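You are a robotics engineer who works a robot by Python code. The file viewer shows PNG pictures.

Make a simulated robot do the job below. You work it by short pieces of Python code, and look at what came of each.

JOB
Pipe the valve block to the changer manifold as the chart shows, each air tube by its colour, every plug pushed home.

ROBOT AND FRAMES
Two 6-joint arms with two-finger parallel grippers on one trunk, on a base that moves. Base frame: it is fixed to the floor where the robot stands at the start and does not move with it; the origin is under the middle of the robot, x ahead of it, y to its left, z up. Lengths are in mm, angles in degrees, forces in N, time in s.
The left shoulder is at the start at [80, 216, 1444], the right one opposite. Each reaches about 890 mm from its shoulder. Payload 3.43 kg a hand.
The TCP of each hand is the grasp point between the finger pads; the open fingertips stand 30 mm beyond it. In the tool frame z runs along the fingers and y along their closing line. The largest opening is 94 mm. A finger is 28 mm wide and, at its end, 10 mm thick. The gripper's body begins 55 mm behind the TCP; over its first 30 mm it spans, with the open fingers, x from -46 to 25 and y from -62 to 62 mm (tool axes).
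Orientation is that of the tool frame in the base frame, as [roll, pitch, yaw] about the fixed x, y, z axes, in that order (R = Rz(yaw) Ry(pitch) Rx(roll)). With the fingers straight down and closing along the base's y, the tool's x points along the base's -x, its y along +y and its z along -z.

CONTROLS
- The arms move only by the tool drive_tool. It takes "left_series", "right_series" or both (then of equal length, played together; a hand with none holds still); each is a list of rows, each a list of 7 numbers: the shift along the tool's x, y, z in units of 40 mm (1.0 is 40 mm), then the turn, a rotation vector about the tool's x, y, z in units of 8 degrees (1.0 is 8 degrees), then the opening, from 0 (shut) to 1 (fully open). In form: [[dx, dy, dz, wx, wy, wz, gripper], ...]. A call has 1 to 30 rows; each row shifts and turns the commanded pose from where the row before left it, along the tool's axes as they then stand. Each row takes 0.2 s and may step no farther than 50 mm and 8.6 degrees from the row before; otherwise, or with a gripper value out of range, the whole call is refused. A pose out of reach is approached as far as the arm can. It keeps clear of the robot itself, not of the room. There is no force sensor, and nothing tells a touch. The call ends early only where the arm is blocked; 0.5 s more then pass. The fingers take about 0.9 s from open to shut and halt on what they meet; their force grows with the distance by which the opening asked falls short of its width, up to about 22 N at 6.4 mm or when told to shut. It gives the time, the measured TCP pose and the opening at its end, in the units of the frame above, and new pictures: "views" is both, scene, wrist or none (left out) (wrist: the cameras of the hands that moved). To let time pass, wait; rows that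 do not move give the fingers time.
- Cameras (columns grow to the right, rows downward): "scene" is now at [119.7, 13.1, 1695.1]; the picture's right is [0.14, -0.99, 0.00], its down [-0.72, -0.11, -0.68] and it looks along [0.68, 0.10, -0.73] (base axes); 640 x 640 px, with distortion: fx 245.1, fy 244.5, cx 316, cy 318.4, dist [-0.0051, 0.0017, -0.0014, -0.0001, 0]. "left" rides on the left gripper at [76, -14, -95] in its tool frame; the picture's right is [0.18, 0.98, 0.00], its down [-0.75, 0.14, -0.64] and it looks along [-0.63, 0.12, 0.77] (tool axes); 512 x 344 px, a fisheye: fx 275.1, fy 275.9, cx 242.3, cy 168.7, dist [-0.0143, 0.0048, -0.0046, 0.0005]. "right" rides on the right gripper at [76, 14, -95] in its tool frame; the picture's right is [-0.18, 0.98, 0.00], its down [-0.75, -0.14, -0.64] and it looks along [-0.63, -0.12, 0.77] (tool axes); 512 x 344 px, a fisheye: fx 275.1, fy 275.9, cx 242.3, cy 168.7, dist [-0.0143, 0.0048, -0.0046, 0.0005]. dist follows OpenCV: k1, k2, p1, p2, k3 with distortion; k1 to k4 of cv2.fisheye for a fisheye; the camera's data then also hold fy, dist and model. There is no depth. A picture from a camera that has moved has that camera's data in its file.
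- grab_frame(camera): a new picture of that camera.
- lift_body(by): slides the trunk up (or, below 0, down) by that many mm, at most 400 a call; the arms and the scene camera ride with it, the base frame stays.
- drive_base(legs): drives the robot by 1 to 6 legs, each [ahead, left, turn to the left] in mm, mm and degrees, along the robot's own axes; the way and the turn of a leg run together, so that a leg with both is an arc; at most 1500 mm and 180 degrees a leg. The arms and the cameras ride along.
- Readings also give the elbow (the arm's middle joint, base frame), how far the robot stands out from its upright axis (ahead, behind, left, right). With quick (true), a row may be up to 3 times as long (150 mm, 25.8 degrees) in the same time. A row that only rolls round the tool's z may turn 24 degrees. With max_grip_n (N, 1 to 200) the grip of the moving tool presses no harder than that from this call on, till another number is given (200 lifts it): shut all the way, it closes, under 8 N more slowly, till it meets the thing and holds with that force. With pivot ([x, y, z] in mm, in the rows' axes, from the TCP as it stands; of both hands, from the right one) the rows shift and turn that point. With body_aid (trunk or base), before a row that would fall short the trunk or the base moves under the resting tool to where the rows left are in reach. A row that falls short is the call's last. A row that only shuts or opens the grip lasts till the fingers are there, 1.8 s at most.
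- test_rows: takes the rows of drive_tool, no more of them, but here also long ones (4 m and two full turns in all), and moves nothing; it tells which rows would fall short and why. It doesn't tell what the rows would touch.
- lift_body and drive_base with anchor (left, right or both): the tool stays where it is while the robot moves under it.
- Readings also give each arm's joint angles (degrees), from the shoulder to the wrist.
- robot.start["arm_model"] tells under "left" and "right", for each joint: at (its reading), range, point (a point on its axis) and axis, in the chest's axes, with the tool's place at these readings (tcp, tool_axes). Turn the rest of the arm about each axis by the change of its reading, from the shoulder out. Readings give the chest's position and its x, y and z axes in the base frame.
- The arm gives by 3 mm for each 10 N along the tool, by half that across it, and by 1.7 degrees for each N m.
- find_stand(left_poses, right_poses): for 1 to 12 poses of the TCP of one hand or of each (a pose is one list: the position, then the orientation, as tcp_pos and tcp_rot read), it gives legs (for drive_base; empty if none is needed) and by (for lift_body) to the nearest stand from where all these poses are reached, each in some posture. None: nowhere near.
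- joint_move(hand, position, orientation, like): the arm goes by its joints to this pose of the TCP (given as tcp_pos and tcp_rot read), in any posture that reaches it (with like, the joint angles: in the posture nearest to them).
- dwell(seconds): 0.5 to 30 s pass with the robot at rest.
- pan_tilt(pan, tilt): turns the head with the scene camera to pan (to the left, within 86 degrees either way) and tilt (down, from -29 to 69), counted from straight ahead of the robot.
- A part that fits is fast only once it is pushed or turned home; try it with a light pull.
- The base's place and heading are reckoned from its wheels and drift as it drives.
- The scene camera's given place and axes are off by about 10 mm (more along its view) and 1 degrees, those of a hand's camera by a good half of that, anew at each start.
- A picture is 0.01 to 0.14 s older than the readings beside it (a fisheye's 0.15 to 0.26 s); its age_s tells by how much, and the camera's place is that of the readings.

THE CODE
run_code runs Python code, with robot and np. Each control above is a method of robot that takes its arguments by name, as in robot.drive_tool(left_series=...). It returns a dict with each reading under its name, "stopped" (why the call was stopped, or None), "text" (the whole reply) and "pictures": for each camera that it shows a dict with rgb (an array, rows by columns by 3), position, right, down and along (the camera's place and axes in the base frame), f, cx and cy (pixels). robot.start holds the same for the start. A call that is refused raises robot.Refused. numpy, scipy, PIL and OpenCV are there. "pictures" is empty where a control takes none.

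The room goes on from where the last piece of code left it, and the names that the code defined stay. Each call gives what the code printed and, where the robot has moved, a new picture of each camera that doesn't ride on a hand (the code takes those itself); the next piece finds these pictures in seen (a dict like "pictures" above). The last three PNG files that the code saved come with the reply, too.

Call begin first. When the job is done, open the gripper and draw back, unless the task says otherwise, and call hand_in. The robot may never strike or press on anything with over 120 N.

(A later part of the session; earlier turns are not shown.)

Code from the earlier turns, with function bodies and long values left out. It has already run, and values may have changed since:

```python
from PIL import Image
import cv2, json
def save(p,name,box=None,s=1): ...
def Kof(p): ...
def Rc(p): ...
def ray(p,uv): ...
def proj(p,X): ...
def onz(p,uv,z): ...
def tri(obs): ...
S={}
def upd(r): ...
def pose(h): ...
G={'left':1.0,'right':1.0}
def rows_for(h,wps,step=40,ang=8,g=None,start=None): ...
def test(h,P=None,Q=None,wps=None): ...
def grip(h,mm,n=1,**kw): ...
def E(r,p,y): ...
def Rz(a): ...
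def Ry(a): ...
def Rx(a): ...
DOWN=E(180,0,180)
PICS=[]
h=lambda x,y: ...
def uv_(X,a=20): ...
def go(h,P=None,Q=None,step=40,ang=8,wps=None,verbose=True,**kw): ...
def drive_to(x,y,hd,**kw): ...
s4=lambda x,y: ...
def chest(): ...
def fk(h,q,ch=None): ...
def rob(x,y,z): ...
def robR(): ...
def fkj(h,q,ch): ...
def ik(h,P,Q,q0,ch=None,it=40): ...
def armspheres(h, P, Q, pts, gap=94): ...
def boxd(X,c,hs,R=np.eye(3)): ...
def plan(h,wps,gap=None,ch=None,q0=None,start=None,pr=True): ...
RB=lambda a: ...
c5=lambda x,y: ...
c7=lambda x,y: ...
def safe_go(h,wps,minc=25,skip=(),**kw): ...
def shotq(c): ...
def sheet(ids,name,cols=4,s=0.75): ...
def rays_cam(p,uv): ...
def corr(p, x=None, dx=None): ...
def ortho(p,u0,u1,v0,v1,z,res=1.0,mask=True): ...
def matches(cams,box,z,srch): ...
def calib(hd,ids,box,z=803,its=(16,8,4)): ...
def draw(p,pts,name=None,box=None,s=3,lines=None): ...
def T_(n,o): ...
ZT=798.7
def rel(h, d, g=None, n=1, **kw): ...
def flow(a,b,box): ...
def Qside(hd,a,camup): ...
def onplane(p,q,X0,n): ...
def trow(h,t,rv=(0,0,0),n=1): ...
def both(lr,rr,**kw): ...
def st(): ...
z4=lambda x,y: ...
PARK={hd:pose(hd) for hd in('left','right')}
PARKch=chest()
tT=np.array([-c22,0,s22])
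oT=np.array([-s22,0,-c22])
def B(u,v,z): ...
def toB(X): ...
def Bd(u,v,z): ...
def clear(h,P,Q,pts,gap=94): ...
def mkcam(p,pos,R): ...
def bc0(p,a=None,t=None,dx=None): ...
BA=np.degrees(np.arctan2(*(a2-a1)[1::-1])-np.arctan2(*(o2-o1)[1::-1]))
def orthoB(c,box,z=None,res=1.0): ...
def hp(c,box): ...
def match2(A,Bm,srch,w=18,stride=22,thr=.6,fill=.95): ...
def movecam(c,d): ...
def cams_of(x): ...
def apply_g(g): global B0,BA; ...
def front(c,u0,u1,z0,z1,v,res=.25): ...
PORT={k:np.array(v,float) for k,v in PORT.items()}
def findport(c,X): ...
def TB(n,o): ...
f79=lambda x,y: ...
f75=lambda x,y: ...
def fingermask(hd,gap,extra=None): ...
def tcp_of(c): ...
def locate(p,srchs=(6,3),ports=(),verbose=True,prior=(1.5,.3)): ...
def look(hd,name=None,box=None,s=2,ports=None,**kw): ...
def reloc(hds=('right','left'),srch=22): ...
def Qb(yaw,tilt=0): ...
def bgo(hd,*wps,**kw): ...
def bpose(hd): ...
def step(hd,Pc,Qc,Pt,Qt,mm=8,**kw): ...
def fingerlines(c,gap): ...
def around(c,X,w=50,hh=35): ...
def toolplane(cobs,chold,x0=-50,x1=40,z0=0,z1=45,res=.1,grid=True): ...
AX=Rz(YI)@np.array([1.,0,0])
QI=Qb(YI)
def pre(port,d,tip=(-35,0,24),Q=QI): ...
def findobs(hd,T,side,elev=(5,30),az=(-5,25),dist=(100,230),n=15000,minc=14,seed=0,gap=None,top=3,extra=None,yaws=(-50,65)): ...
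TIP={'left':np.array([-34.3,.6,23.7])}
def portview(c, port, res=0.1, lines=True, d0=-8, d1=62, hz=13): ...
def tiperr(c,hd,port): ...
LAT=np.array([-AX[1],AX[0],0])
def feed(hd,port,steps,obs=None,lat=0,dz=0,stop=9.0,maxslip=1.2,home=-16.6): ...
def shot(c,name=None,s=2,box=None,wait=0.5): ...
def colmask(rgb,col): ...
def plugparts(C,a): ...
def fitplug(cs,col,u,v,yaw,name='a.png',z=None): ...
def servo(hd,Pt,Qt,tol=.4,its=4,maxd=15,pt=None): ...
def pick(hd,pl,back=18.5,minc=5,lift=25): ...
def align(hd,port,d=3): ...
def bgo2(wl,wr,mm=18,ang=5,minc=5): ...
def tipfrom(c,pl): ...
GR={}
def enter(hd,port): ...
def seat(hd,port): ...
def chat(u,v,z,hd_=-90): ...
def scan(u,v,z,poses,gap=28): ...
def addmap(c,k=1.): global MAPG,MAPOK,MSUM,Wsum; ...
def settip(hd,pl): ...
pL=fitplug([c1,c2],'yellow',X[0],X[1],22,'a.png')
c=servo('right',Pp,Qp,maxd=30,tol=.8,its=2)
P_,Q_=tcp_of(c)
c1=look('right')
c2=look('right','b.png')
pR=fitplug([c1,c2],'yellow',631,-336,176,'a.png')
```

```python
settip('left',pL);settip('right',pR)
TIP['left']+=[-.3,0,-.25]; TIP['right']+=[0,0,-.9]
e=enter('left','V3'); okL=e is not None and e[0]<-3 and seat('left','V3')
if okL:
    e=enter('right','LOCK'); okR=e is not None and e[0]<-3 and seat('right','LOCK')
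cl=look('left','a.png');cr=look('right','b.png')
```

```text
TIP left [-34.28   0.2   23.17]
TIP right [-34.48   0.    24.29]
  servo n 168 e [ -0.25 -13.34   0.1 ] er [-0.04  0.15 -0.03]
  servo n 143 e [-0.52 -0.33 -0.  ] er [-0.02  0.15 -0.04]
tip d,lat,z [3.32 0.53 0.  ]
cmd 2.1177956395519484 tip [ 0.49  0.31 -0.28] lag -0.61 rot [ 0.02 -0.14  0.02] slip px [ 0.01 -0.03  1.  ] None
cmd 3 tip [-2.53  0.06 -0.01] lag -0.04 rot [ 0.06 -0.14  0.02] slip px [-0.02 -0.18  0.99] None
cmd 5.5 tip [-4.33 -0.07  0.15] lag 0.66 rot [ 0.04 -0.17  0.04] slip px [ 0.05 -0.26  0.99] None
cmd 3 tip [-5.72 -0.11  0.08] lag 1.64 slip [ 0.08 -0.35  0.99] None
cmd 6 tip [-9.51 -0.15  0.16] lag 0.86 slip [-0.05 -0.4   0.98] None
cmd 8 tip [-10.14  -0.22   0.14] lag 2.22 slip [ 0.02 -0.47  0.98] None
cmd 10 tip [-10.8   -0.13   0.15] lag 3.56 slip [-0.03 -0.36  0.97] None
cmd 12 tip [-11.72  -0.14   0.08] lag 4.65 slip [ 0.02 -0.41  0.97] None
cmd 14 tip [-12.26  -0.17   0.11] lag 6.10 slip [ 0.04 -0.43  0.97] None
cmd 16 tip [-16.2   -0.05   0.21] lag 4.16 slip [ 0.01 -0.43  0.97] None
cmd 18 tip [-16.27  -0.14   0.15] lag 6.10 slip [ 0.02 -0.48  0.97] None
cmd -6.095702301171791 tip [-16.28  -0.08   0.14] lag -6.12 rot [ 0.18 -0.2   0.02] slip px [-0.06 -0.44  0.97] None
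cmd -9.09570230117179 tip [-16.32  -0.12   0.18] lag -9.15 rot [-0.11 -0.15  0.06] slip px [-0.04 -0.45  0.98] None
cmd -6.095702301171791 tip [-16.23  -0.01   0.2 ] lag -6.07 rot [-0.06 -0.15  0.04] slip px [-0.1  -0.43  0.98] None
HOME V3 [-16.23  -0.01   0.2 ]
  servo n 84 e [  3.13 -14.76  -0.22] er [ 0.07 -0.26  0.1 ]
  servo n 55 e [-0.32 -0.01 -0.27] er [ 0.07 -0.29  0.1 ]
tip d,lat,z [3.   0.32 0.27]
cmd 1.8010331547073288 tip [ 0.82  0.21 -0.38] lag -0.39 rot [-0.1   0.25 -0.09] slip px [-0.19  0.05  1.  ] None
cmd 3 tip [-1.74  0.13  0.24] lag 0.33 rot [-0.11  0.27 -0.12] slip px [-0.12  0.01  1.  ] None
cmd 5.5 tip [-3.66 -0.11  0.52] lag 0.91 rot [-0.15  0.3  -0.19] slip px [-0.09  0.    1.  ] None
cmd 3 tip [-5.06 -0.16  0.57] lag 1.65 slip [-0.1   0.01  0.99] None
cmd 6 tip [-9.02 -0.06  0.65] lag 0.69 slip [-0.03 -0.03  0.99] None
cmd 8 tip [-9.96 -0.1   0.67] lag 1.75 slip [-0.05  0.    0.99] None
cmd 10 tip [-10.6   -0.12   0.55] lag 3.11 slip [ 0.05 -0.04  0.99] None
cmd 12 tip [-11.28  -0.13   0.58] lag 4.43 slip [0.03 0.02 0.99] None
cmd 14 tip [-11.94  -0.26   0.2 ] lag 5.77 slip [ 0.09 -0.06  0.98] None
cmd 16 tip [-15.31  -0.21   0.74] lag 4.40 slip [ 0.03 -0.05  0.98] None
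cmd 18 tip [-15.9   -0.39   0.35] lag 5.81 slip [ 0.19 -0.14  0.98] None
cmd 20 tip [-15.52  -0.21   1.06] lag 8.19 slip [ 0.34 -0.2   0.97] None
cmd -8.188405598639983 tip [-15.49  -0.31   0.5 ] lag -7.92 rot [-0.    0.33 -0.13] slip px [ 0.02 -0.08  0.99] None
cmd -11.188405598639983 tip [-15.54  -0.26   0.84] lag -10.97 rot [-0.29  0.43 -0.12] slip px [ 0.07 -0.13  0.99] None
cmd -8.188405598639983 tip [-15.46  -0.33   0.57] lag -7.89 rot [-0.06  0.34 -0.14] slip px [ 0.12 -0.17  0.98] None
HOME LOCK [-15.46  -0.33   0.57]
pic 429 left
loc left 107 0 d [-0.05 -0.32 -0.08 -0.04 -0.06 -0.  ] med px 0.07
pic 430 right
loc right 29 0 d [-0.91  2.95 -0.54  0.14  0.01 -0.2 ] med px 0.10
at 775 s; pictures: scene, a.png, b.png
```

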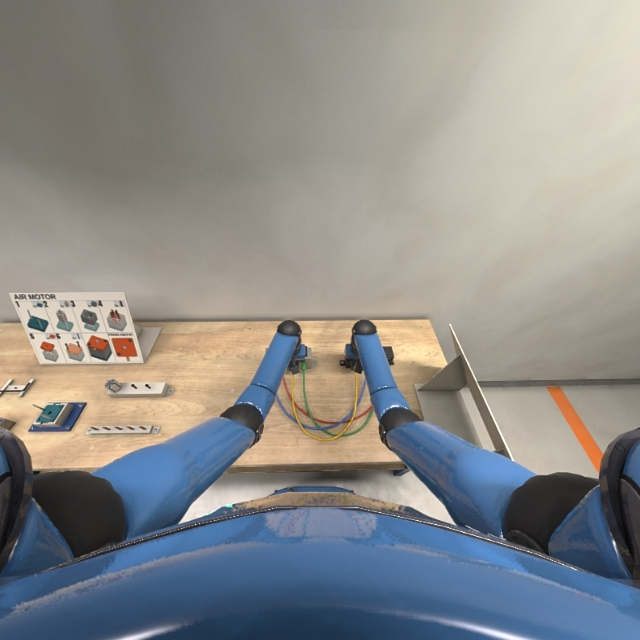

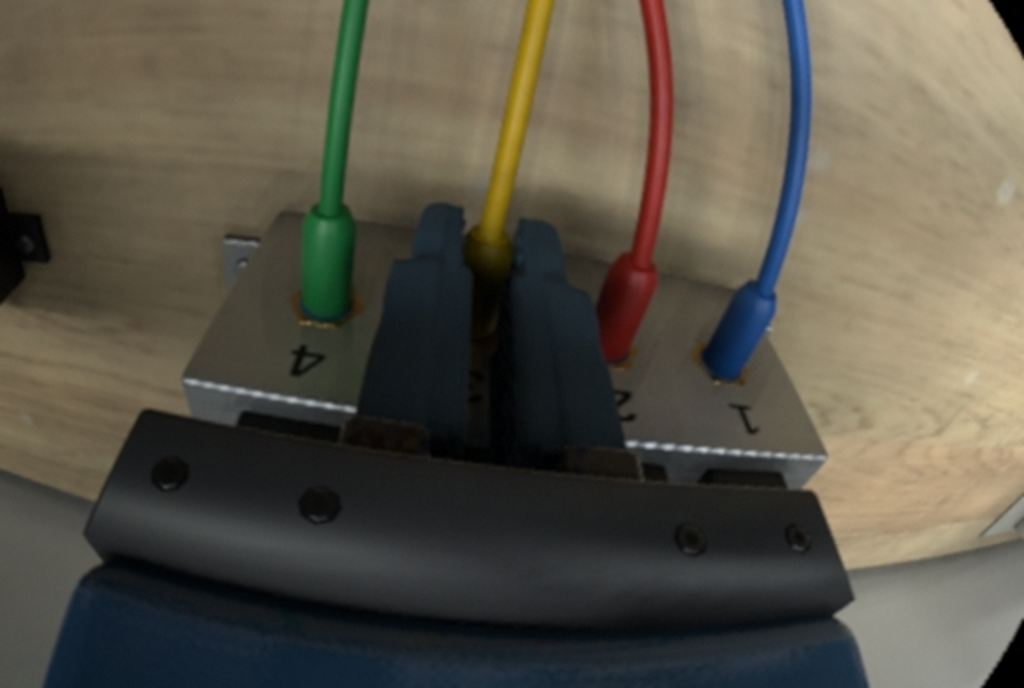

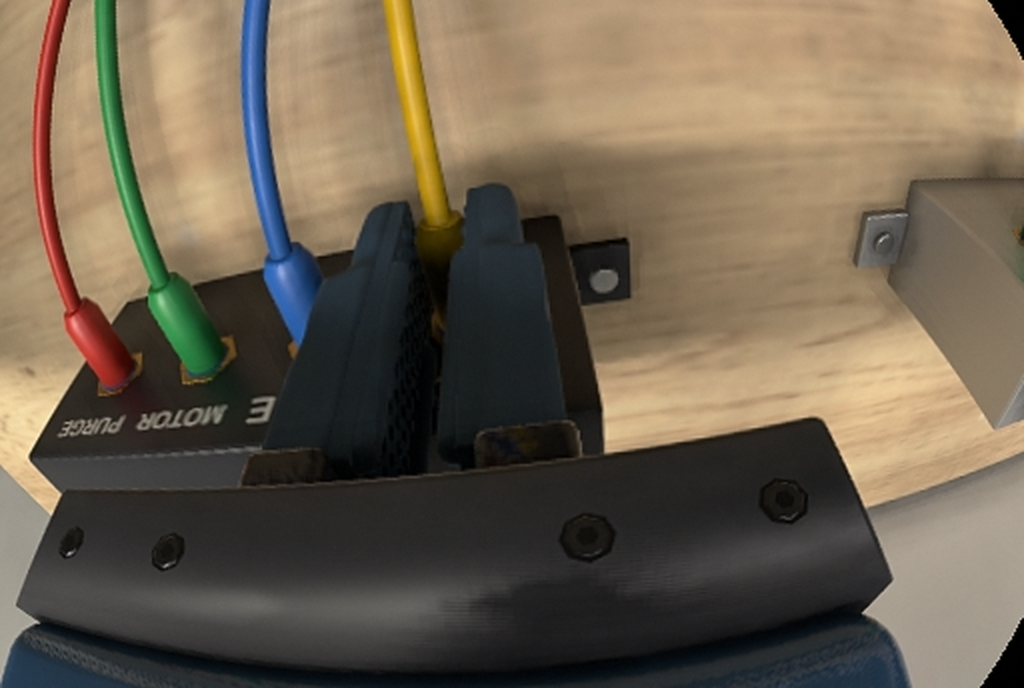

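```python
G['left']=G['right']=21/94; both(trow('left',(0,0,0),n=4),trow('right',(0,0,0),n=4))
both(trow('left',(0,0,-60),n=4),trow('right',(0,0,-60),n=4))
G['left']=G['right']=1
bgo2([((1080,-165,975),Qb(-90,-5)),((1300,-100,970),Qb(-90,-15))],[((826,-165,975),Qb(-90,-5)),((820,-180,960),Qb(-170))],mm=30)
bgo('right',((815,-190,950),Qb(-180,-3)),minc=15); cM=look('right','a.png')
bgo('right',((900,-170,970),Qb(-90)),((1035,-205,965),Qb(0,-3)),minc=15); cV=look('right','b.png')
def topview(c,port,res=.125):
    ds=np.arange(-6,42,res);ls=np.arange(-11,11,res);D_,L_=np.meshgrid(ds,ls)
    X=PORT[port]-D_.ravel()[:,None]*AX+L_.ravel()[:,None]*LAT
    uv=proj(c,X).astype(np.float32).reshape(*D_.shape,2); im=cv2.remap(c['rgb'],uv[...,0],uv[...,1],cv2.INTER_CUBIC).copy()
    for d in(0,29):
        for y_ in range(0,im.shape[0],14): cv2.line(im,(int((d+6)/res),y_),(int((d+6)/res),y_+3),(255,255,255),1)
    cv2.putText(im,port,(290,20),0,.6,(255,255,255),2); return im
Image.fromarray(np.hstack([np.vstack([topview(cV,k) for k in('V1','V2','V3','V4')]),np.vstack([topview(cM,k) for k in('FREE','PURGE','LOCK','MOTOR')])])).save('c.png')
```

```text
right [848.2 138.9 949.3] [-179.9    3.    22. ] 93.5 J [  -7.    22.5    0.    80.4   -3.  -103.2   96.5]
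pic 431 right
loc right 108 0 d [-2.04  0.84 -1.06  0.15 -0.14 -0.12] med px 0.11
right [1059.4  211.5  966.5] [ 180.     3.  -157.8] 93.5 J [-27.3  36.2   0.   60.8   2.7 -95.6 -62.3]
pic 432 right
loc right 82 0 d [-0.74  1.09 -0.05 -0.05  0.03 -0.13] med px 0.09
at 789 s; pictures: scene, a.png, b.png, c.png
```

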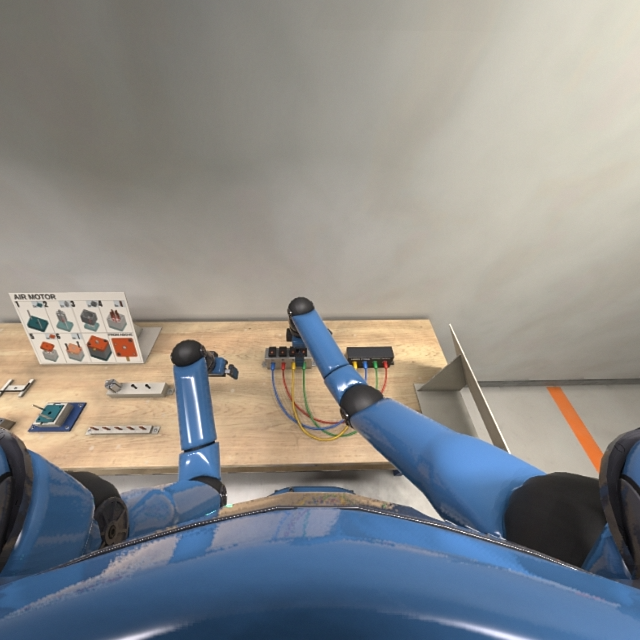

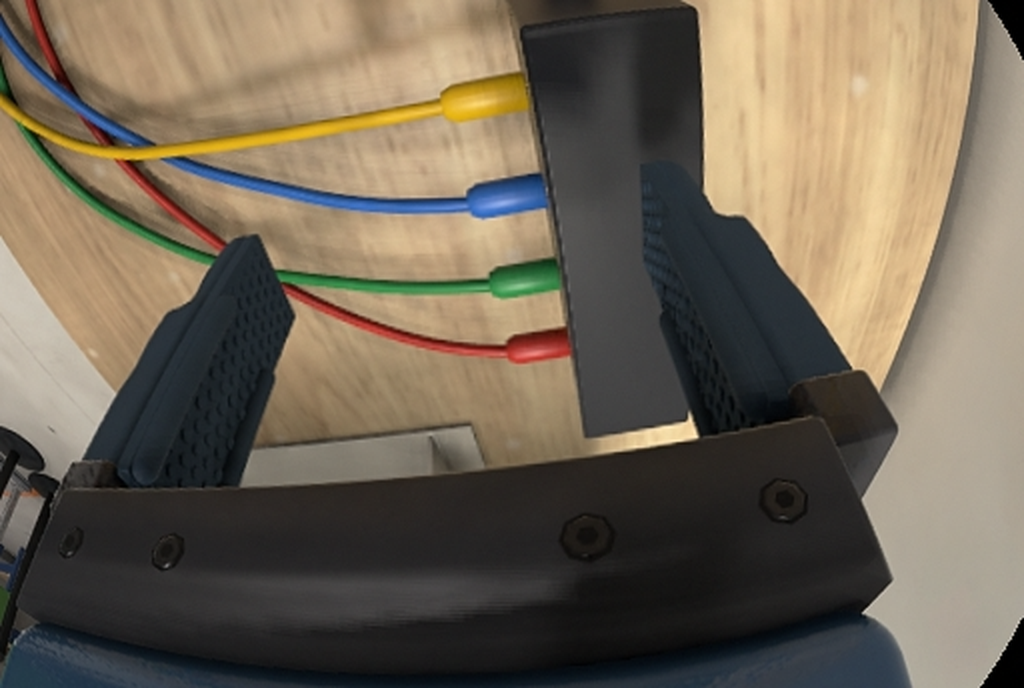

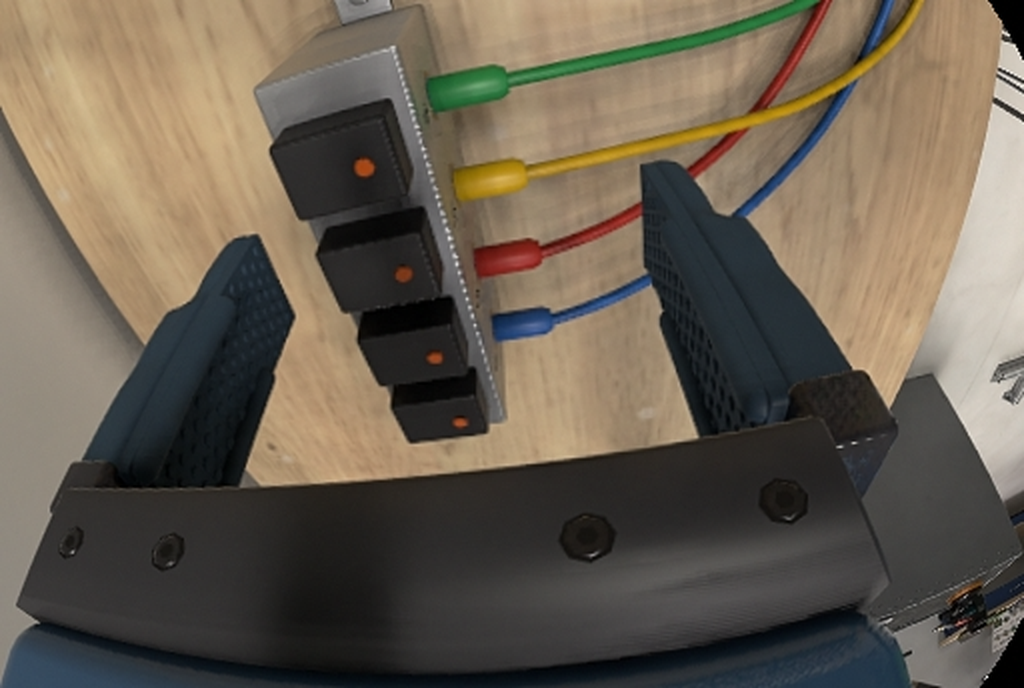

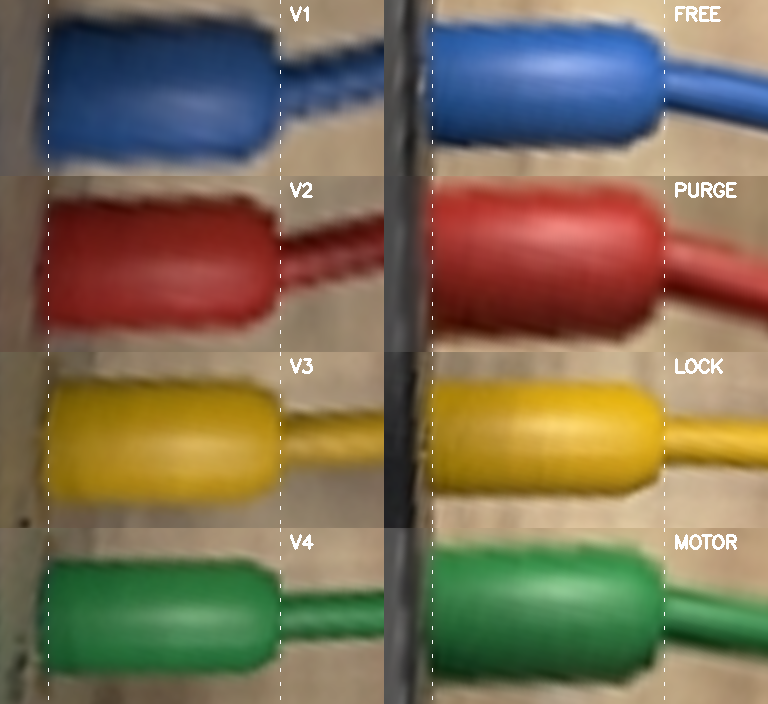

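```python
bgo('right',((900,-150,990),Qb(-90)),((900,-60,960),Qb(-90,-5)),minc=15); cT=look('right')
bgo('right',((760,-30,960),Qb(-175,-15)),minc=15); cP=look('right','a.png')
im=orthoB(cP,(480,720,-220,220),ZT+3,.5)[0]; Image.fromarray(im).save('b.png')
sref=shot('scene','c.png',s=4,box=(200,310,500,490))
```

```text
right [876.8 292.4 957.2] [-180.     4.9  112. ] 93.5 J [ -21.3    2.9    0.   108.7   -1.9 -106.9   21. ]
loc right 255 0 d [-0.21 -0.68 -1.16  0.01  0.15 -0.12] med px 0.08
right [738.4 266.8 960. ] [179.6  14.9  27.4] 93.5 J [  -8.3   -3.4    0.   115.1  -16.  -111.1   87.2]
pic 434 right
loc right 141 0 d [-1.38  2.28 -0.21 -0.01  0.03 -0.04] med px 0.11
pic 435 scene
at 798 s; pictures: scene, a.png, b.png, c.png
```

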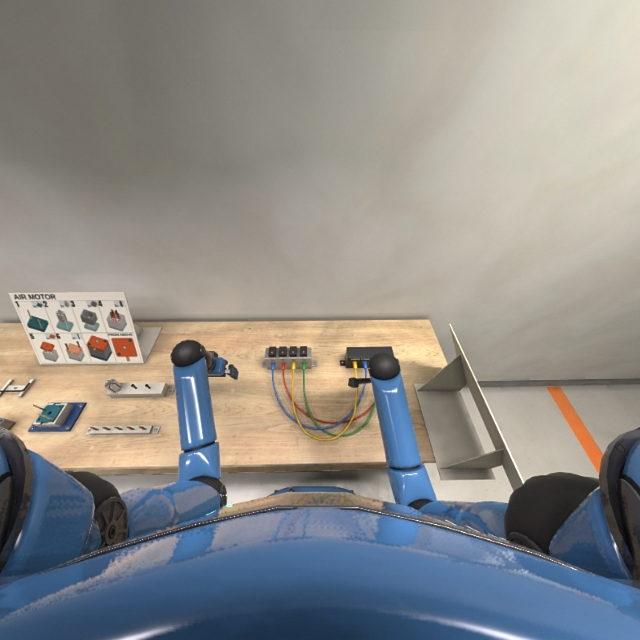

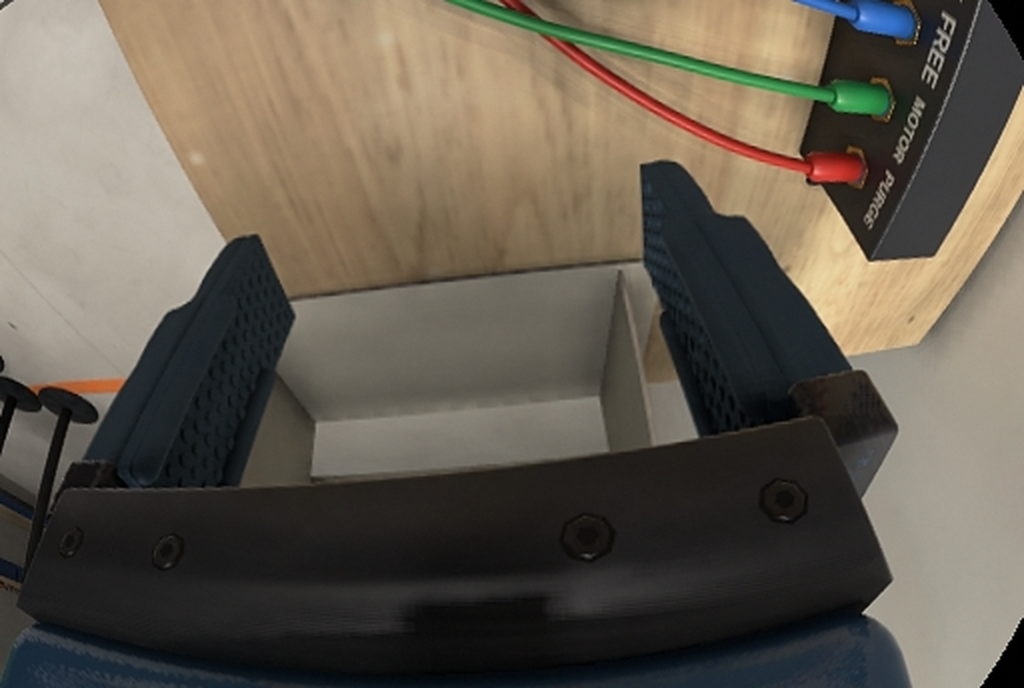

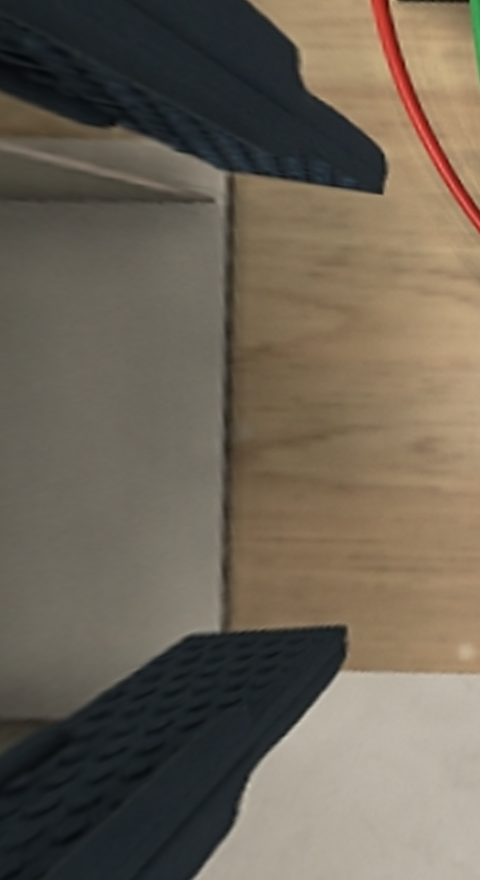

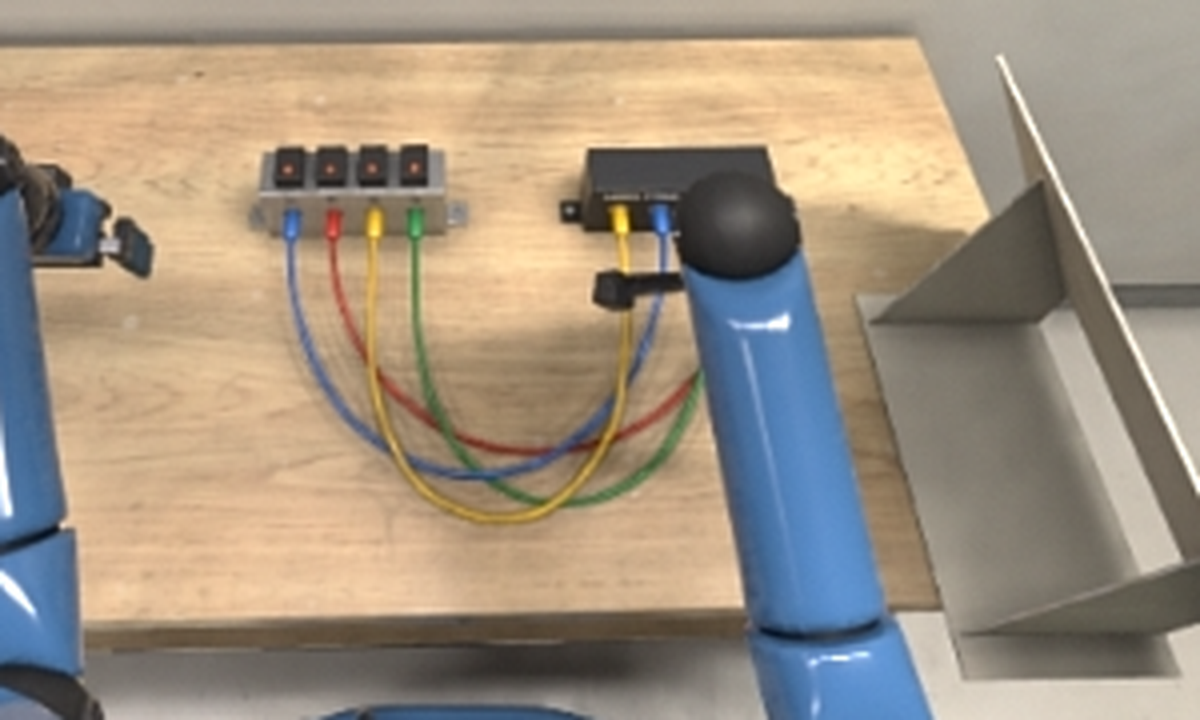

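```python
print('yellow apex',onz(sref,(200+505/4,310+520/4),ZT+8).round(), toB(onz(sref,(200+505/4,310+520/4),ZT+8)),'edge',toB(onz(sref,(200+505/4,310+613/4),ZT)))
bgo('right',((790,-90,990),Qb(-120,-15)),((780,-180,1140),Qb(-90,-35)),minc=15)
bgo('left',((1180,-180,1140),Qb(-90,-35)),minc=15)
a=upd(robot.drive_base(legs=[[-450,0,0]])); print(a['stopped'],toB(chest()[0]))
a=upd(robot.drive_base(legs=[[0,0,90]])); print(a['stopped'],toB(chest()[0]),S['robot x, y, heading'])
T=B(-200,830,0); a=drive_to(T[0],T[1],BA+.5); print(toB(chest()[0]))
```

```text
yellow apex [882. 411. 807.] [948.11  47.61 806.7 ] edge [949.45 113.96 798.7 ]
right [ 810.   135.8 1137.9] [-179.9   34.8  112.3] 93.5 J [  -1.9   13.3    0.   124.7   -1.2 -103.1    1.2]
left [1185.3  287.2 1139.1] [-179.9   34.9  112.2] 94.4 J [  -2.5   13.6    0.   124.7   -1.2 -103.3    1.8]
None [ 977.23  830.87 1441.7 ]
None [ 978.94  827.91 1440.8 ] [614.4, 1142.1, 22.7]
None [-459.8, 706.0, 23.7] [585.0, 393.0, 336.0, 361.0]
[-184.44  827.5  1439.9 ]
at 815 s; pictures: scene
```

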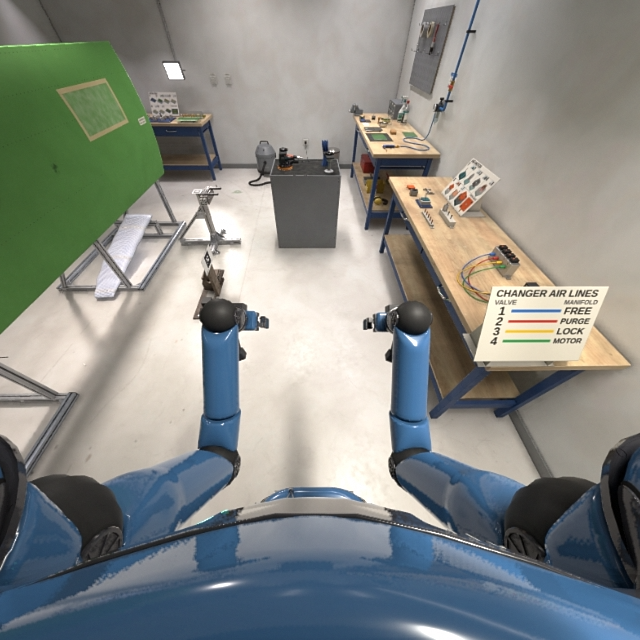

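```python
RELP={hd:(PARKch[1].T@(PARK[hd][0]-PARKch[0]),PARKch[1].T@PARK[hd][1]) for hd in PARK}
def fromchest(hd,off):
    c,C=chest(); P_,Q_=C@RELP[hd][0]+c,C@RELP[hd][1]; return P_+Q_@off,Q_
G['left']=G['right']=60/94
for hd,s_ in(('right',-1),('left',1)):
    safe_go(hd,[(rob(600,s_*260,1230),robR()@Rz(-s_*35)@Ry(-75)@DOWN),fromchest(hd,oT*15+tT*175)])
T=B(-120,110,0); a=drive_to(T[0],T[1],BA+.5); print(toB(chest()[0]))
s=shot('scene','a.png',s=4,box=(220,230,500,450))
```

```text
right [ 221.8  774.4 1303. ] [ 55.8  52.9 164.6] 59.6 J [ 19.   38.    0.   68.7 111.4 -91.8 -39.3]
left [  50.5 1147.2 1310.1] [ -57.4   53.7 -117.1] 60.0 J [ 18.3  35.8   0.   74.9 109.6 -89.1 -36.6]
None [-130.5, 73.8, 23.3] [699.0, 395.0, 443.0, 457.0]
[-116.71  116.04 1439.9 ]
pic 436 scene
at 827 s; pictures: scene, a.png
```

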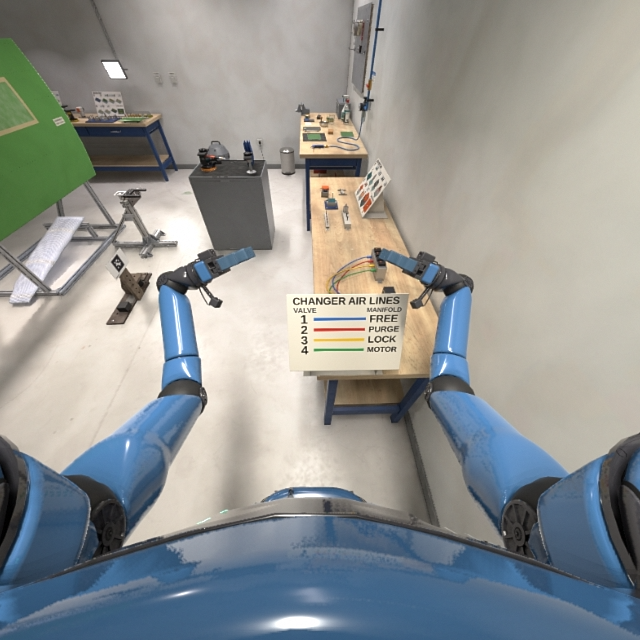

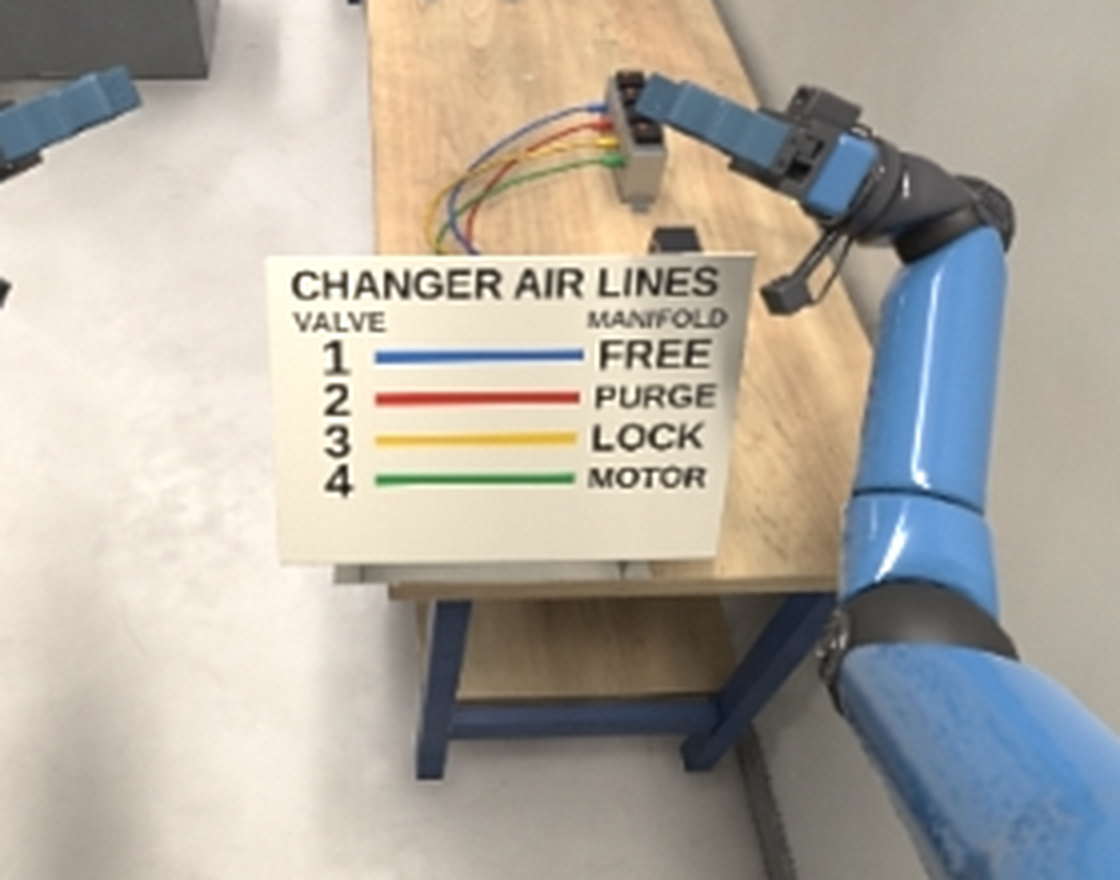

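```python
def inrob(p,q,z):
    X,Y,H=p['base']; return (Rz(-H)@(onz(p,q,z)-[X,Y,0]))[:2]
ref=PICS[66]
RC=np.array([inrob(ref,z4(*q),z+15) for q,z in(((162,311),1115),((776,307),1115),((738,686),858))])
def chartoff(p,qs):
    C_=np.array([inrob(p,q,z) for q,z in zip(qs,(1115,1115,858))])
    a=np.degrees(np.arctan2(*(C_[0]-C_[1])[::-1])-np.arctan2(*(RC[0]-RC[1])[::-1]))
    t=C_.mean(0)-Rz(a)[:2,:2]@RC.mean(0); print(RC,C_,a,t); return t,a
f=lambda x,y:(220+(x+.5)/4-.5,230+(y+.5)/4-.5)
t,ang=chartoff(s,[f(266,256),f(755,254),f(717,556)])
a=upd(robot.drive_base(legs=[[float(t[0]),float(t[1])+6,0]]+([[0,0,float(ang)]] if abs(ang)>.7 else []))); print(a['stopped'],toB(chest()[0]),S['robot x, y, heading'],S['stands out'])
a=upd(robot.lift_body(by=-100)); print(S['chest position'],PARKch[0])
s=shot('scene','a.png',s=4,box=(220,230,500,450))
```

```text
[[ 619.69  198.5 ]
 [ 624.12 -207.6 ]
 [ 481.38 -211.93]] [[ 705.64   96.73]
 [ 706.75 -311.27]
 [ 564.18 -314.92]] -0.4683688846678049 [ 84.41 -98.11]
None [ -28.79   25.47 1440.3 ] [-13.5, 19.5, 23.2] [700.0, 352.0, 443.0, 457.0]
[-18.3, 22.0, 1342.7] [ -46.9   11.2 1293.9]
pic 437 scene
at 832 s; pictures: scene, a.png
```

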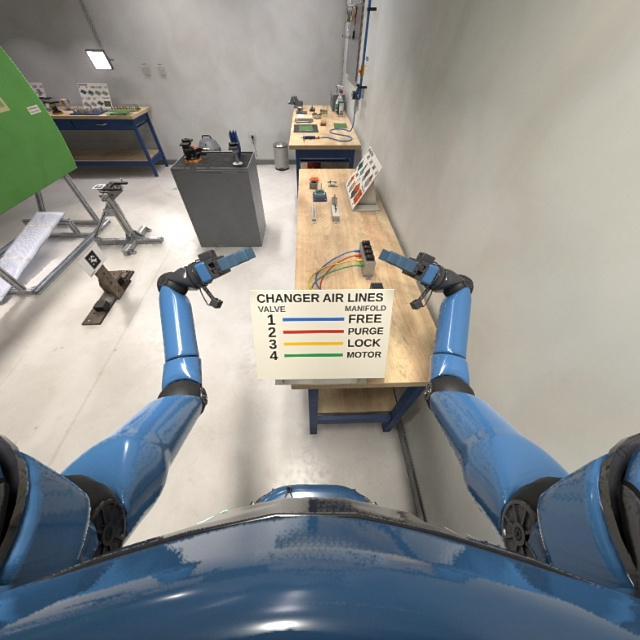

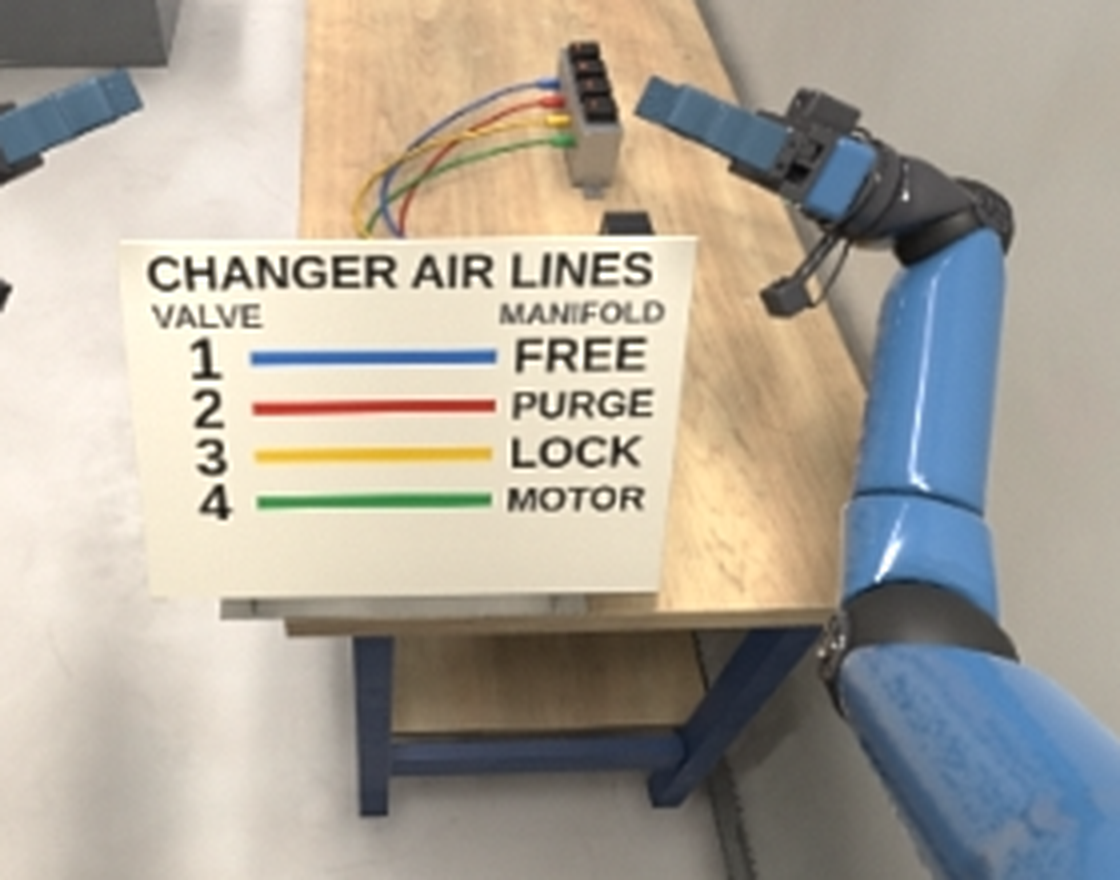

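```python
print(chartoff(s,[f(121,241),f(698,237),f(659,591)]))
st()
print(RELP, PARK, oT, tT)
```

```text
[[ 619.69  198.5 ]
 [ 624.12 -207.6 ]
 [ 481.38 -211.93]] [[ 617.63  188.57]
 [ 621.55 -216.51]
 [ 478.24 -218.44]] -0.06994894003287813 [-2.5  -7.75]
(array([-2.5 , -7.75]), np.float64(-0.06994894003287813))
left [ 609.95  236.96 1211.1 ] [ -57.6    53.6  -139.77] 60.0 [ 18.  36.   0.  75. 110. -89. -37.]
right [ 623.84 -173.32 1204.3 ] [ 56.    52.7  141.93] 59.6 [ 19.  38.   0.  69. 111. -92. -40.]
{'left': (array([ 556.29,  183.46, -281.61]), array([[-0.46,  0.86,  0.2 ],
       [-0.38,  0.01, -0.93],
       [-0.8 , -0.5 ,  0.32]])), 'right': (array([ 562.68, -193.93, -287.71]), array([[-0.47, -0.87,  0.18],
       [ 0.38, -0.02,  0.92],
       [-0.8 ,  0.5 ,  0.34]]))} {'left': (array([ 409.9,  378.2, 1012.7]), array([[-0.3 ,  0.81,  0.51],
       [-0.51,  0.31, -0.8 ],
       [-0.8 , -0.5 ,  0.32]])), 'right': (array([ 548.2,   27. , 1006.5]), array([[-0.57, -0.8 , -0.16],
       [ 0.19, -0.32,  0.93],
       [-0.8 ,  0.5 ,  0.34]]))} [-0.37  0.   -0.93] [-0.93  0.    0.37]
at 832 s; pictures: none, as the robot has not moved
```

```python
print(chest())
a=upd(robot.lift_body(by=float(1293.9-chest()[0][2]))); print(a['stopped'],chest()[0]); st()
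for hd in('left','right'):
    P_,Q_=fromchest(hd,oT*15+tT*175); print(hd,pose(hd)[0]-P_)
pl=shot('left','l.png'); pr=shot('right','r.png',wait=0)
s=shot('scene','s.png',4,(220,230,420,400),wait=0)
```

```text
(array([ -17.8,   22.2, 1342.7]), array([[ 0.92, -0.39,  0.  ],
       [ 0.39,  0.92,  0.  ],
       [-0.  ,  0.  ,  1.  ]]))
None [ -17.9   20.2 1292.7]
left [ 608.49  236.58 1162.  ] [ -57.5    53.6  -139.77] 60.0 [ 18.  36.   0.  75. 110. -89. -37.]
right [ 623.88 -173.77 1153.8 ] [ 55.8   53.   141.83] 59.6 [ 19.  38.   0.  69. 111. -92. -40.]
left [-0.25  1.16 -0.37]
right [ 2.33  0.51 -2.43]
pic 438 left
pic 439 right
pic 440 scene
at 833 s; pictures: scene, l.png, r.png, s.png
```

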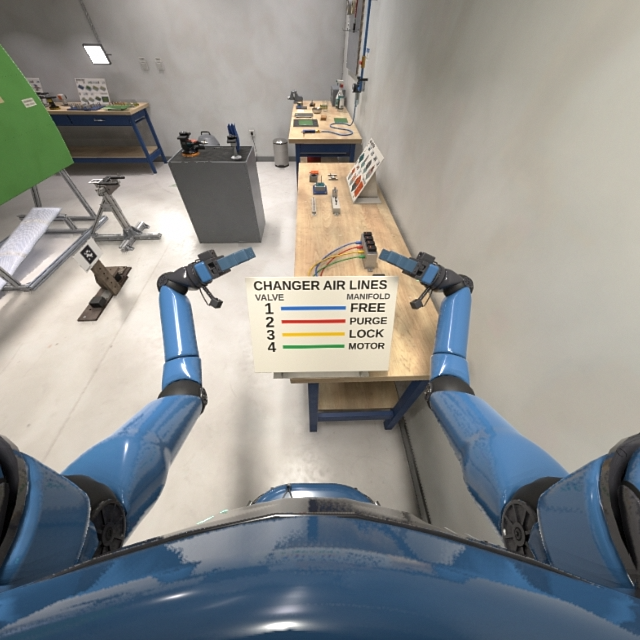

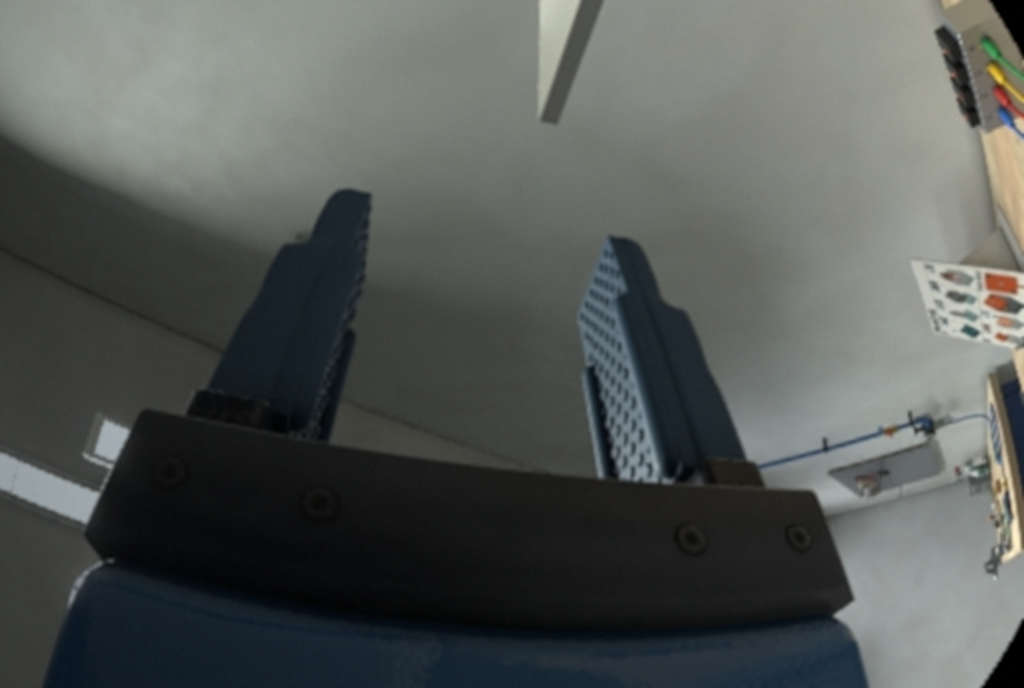

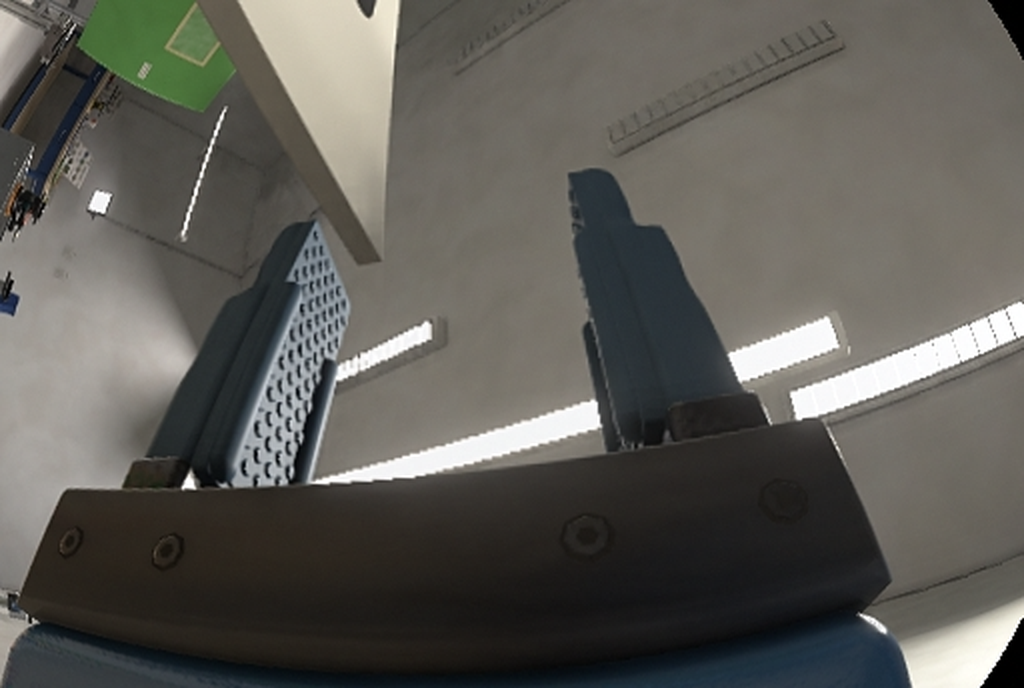

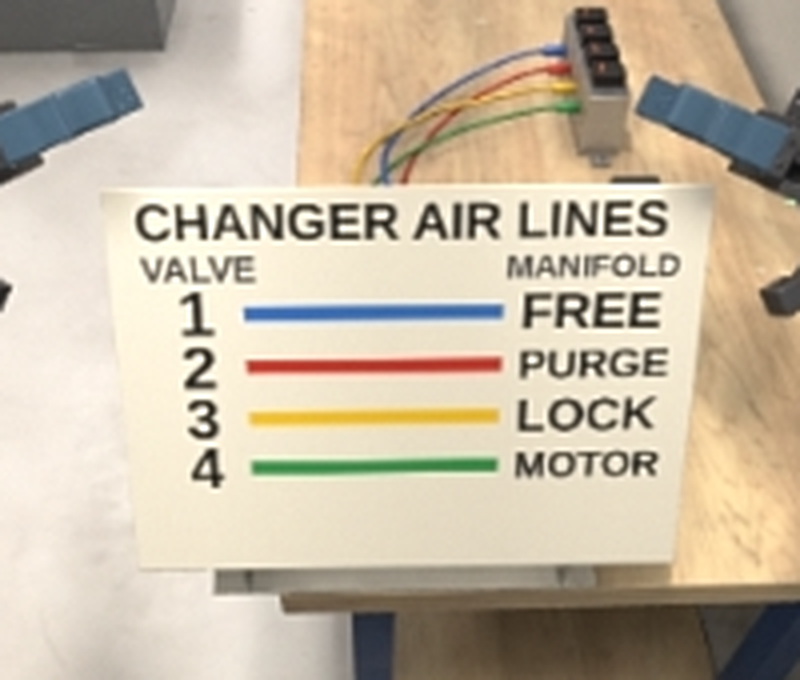

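```python
for hd,p,q in(('left',pl,(548,123)),('right',pr,(371,262))):
    P_,Q_=pose(hd)
    for z in(1110,1113,1116):
        X=onz(p,h(*q),z); t=Q_.T@(X-P_); print(hd,z,toB(X),t,'o',t@oT,'t',t@tT)
sheet([PICS[67],PICS[68]],'ref.png') if False else None
save(PICS[67],'a.png',None,2); save(PICS[68],'b.png',None,2)
```

```text
left 1110 [ 576.85  236.86 1110.  ] [ 56.05  -0.65 -23.31] o 0.6123192344899676 t -60.70208938938748
left 1113 [ 580.05  231.63 1113.  ] [ 54.19   0.45 -16.84] o -4.690204774566697 t -56.55388985109316
left 1116 [ 583.25  226.4  1116.  ] [ 52.33   1.56 -10.37] o -9.992728783623436 t -52.40569031279883
right 1110 [ 610.19 -185.85 1110.  ] [ 36.19  -9.42 -29.95] o 14.212307123690639 t -44.77856882660583
right 1113 [ 613.83 -182.27 1113.  ] [ 33.41 -11.18 -25.04] o 10.69766505959642 t -40.356022543050095
right 1116 [ 617.47 -178.69 1116.  ] [ 30.63 -12.95 -20.12] o 7.1830229955021965 t -35.93347625949437
at 833 s; pictures: a.png, b.png
```

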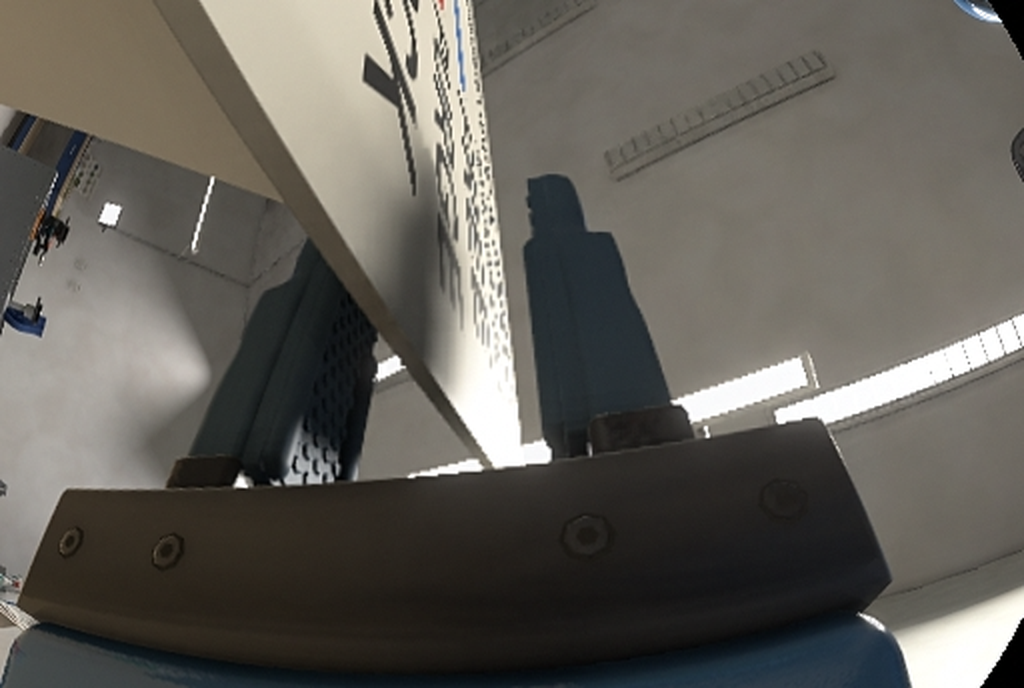

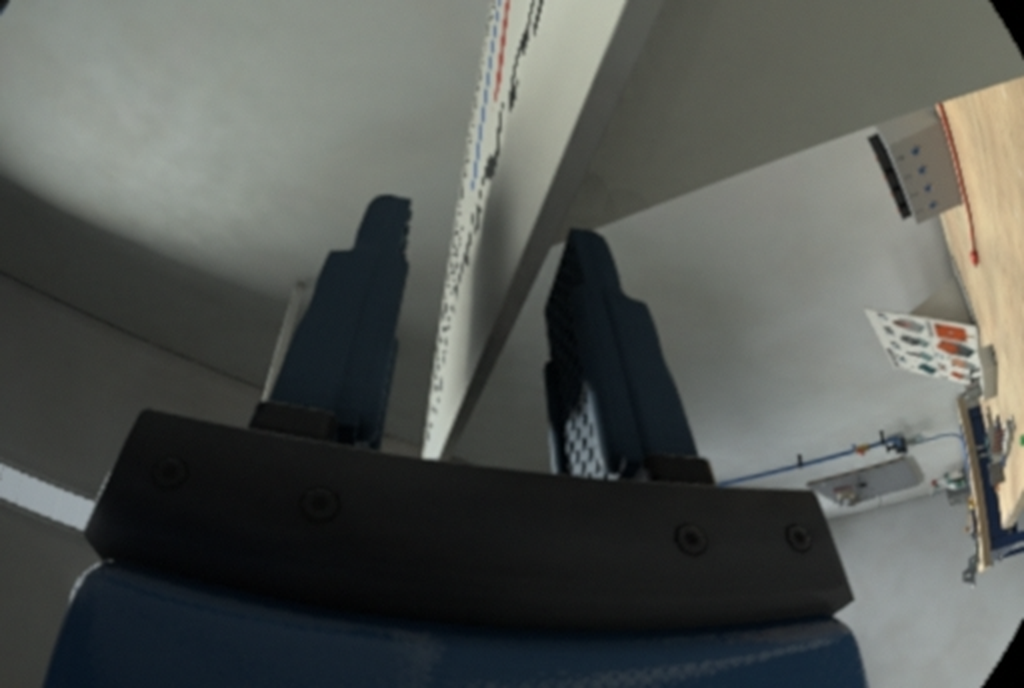

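```python
r=both(trow('left',-tT*175,n=12),trow('right',-tT*175,n=12)); st()
pl2=shot('left','l.png'); pr2=shot('right','r.png',wait=0)
s2=shot('scene','s.png',4,(220,230,420,400),wait=0)
```

```text
left [ 522.01  236.08 1007.9 ] [ -57.4    53.6  -139.77] 60.0 [ 22.  18.   0.  75. 109. -98. -52.]
right [ 536.84 -173.5  1003.5 ] [ 55.9   52.8  141.73] 59.6 [  22.   22.    0.   68.  110. -101.  -54.]
pic 441 left
pic 442 right
pic 443 scene
at 837 s; pictures: scene, l.png, r.png, s.png
```

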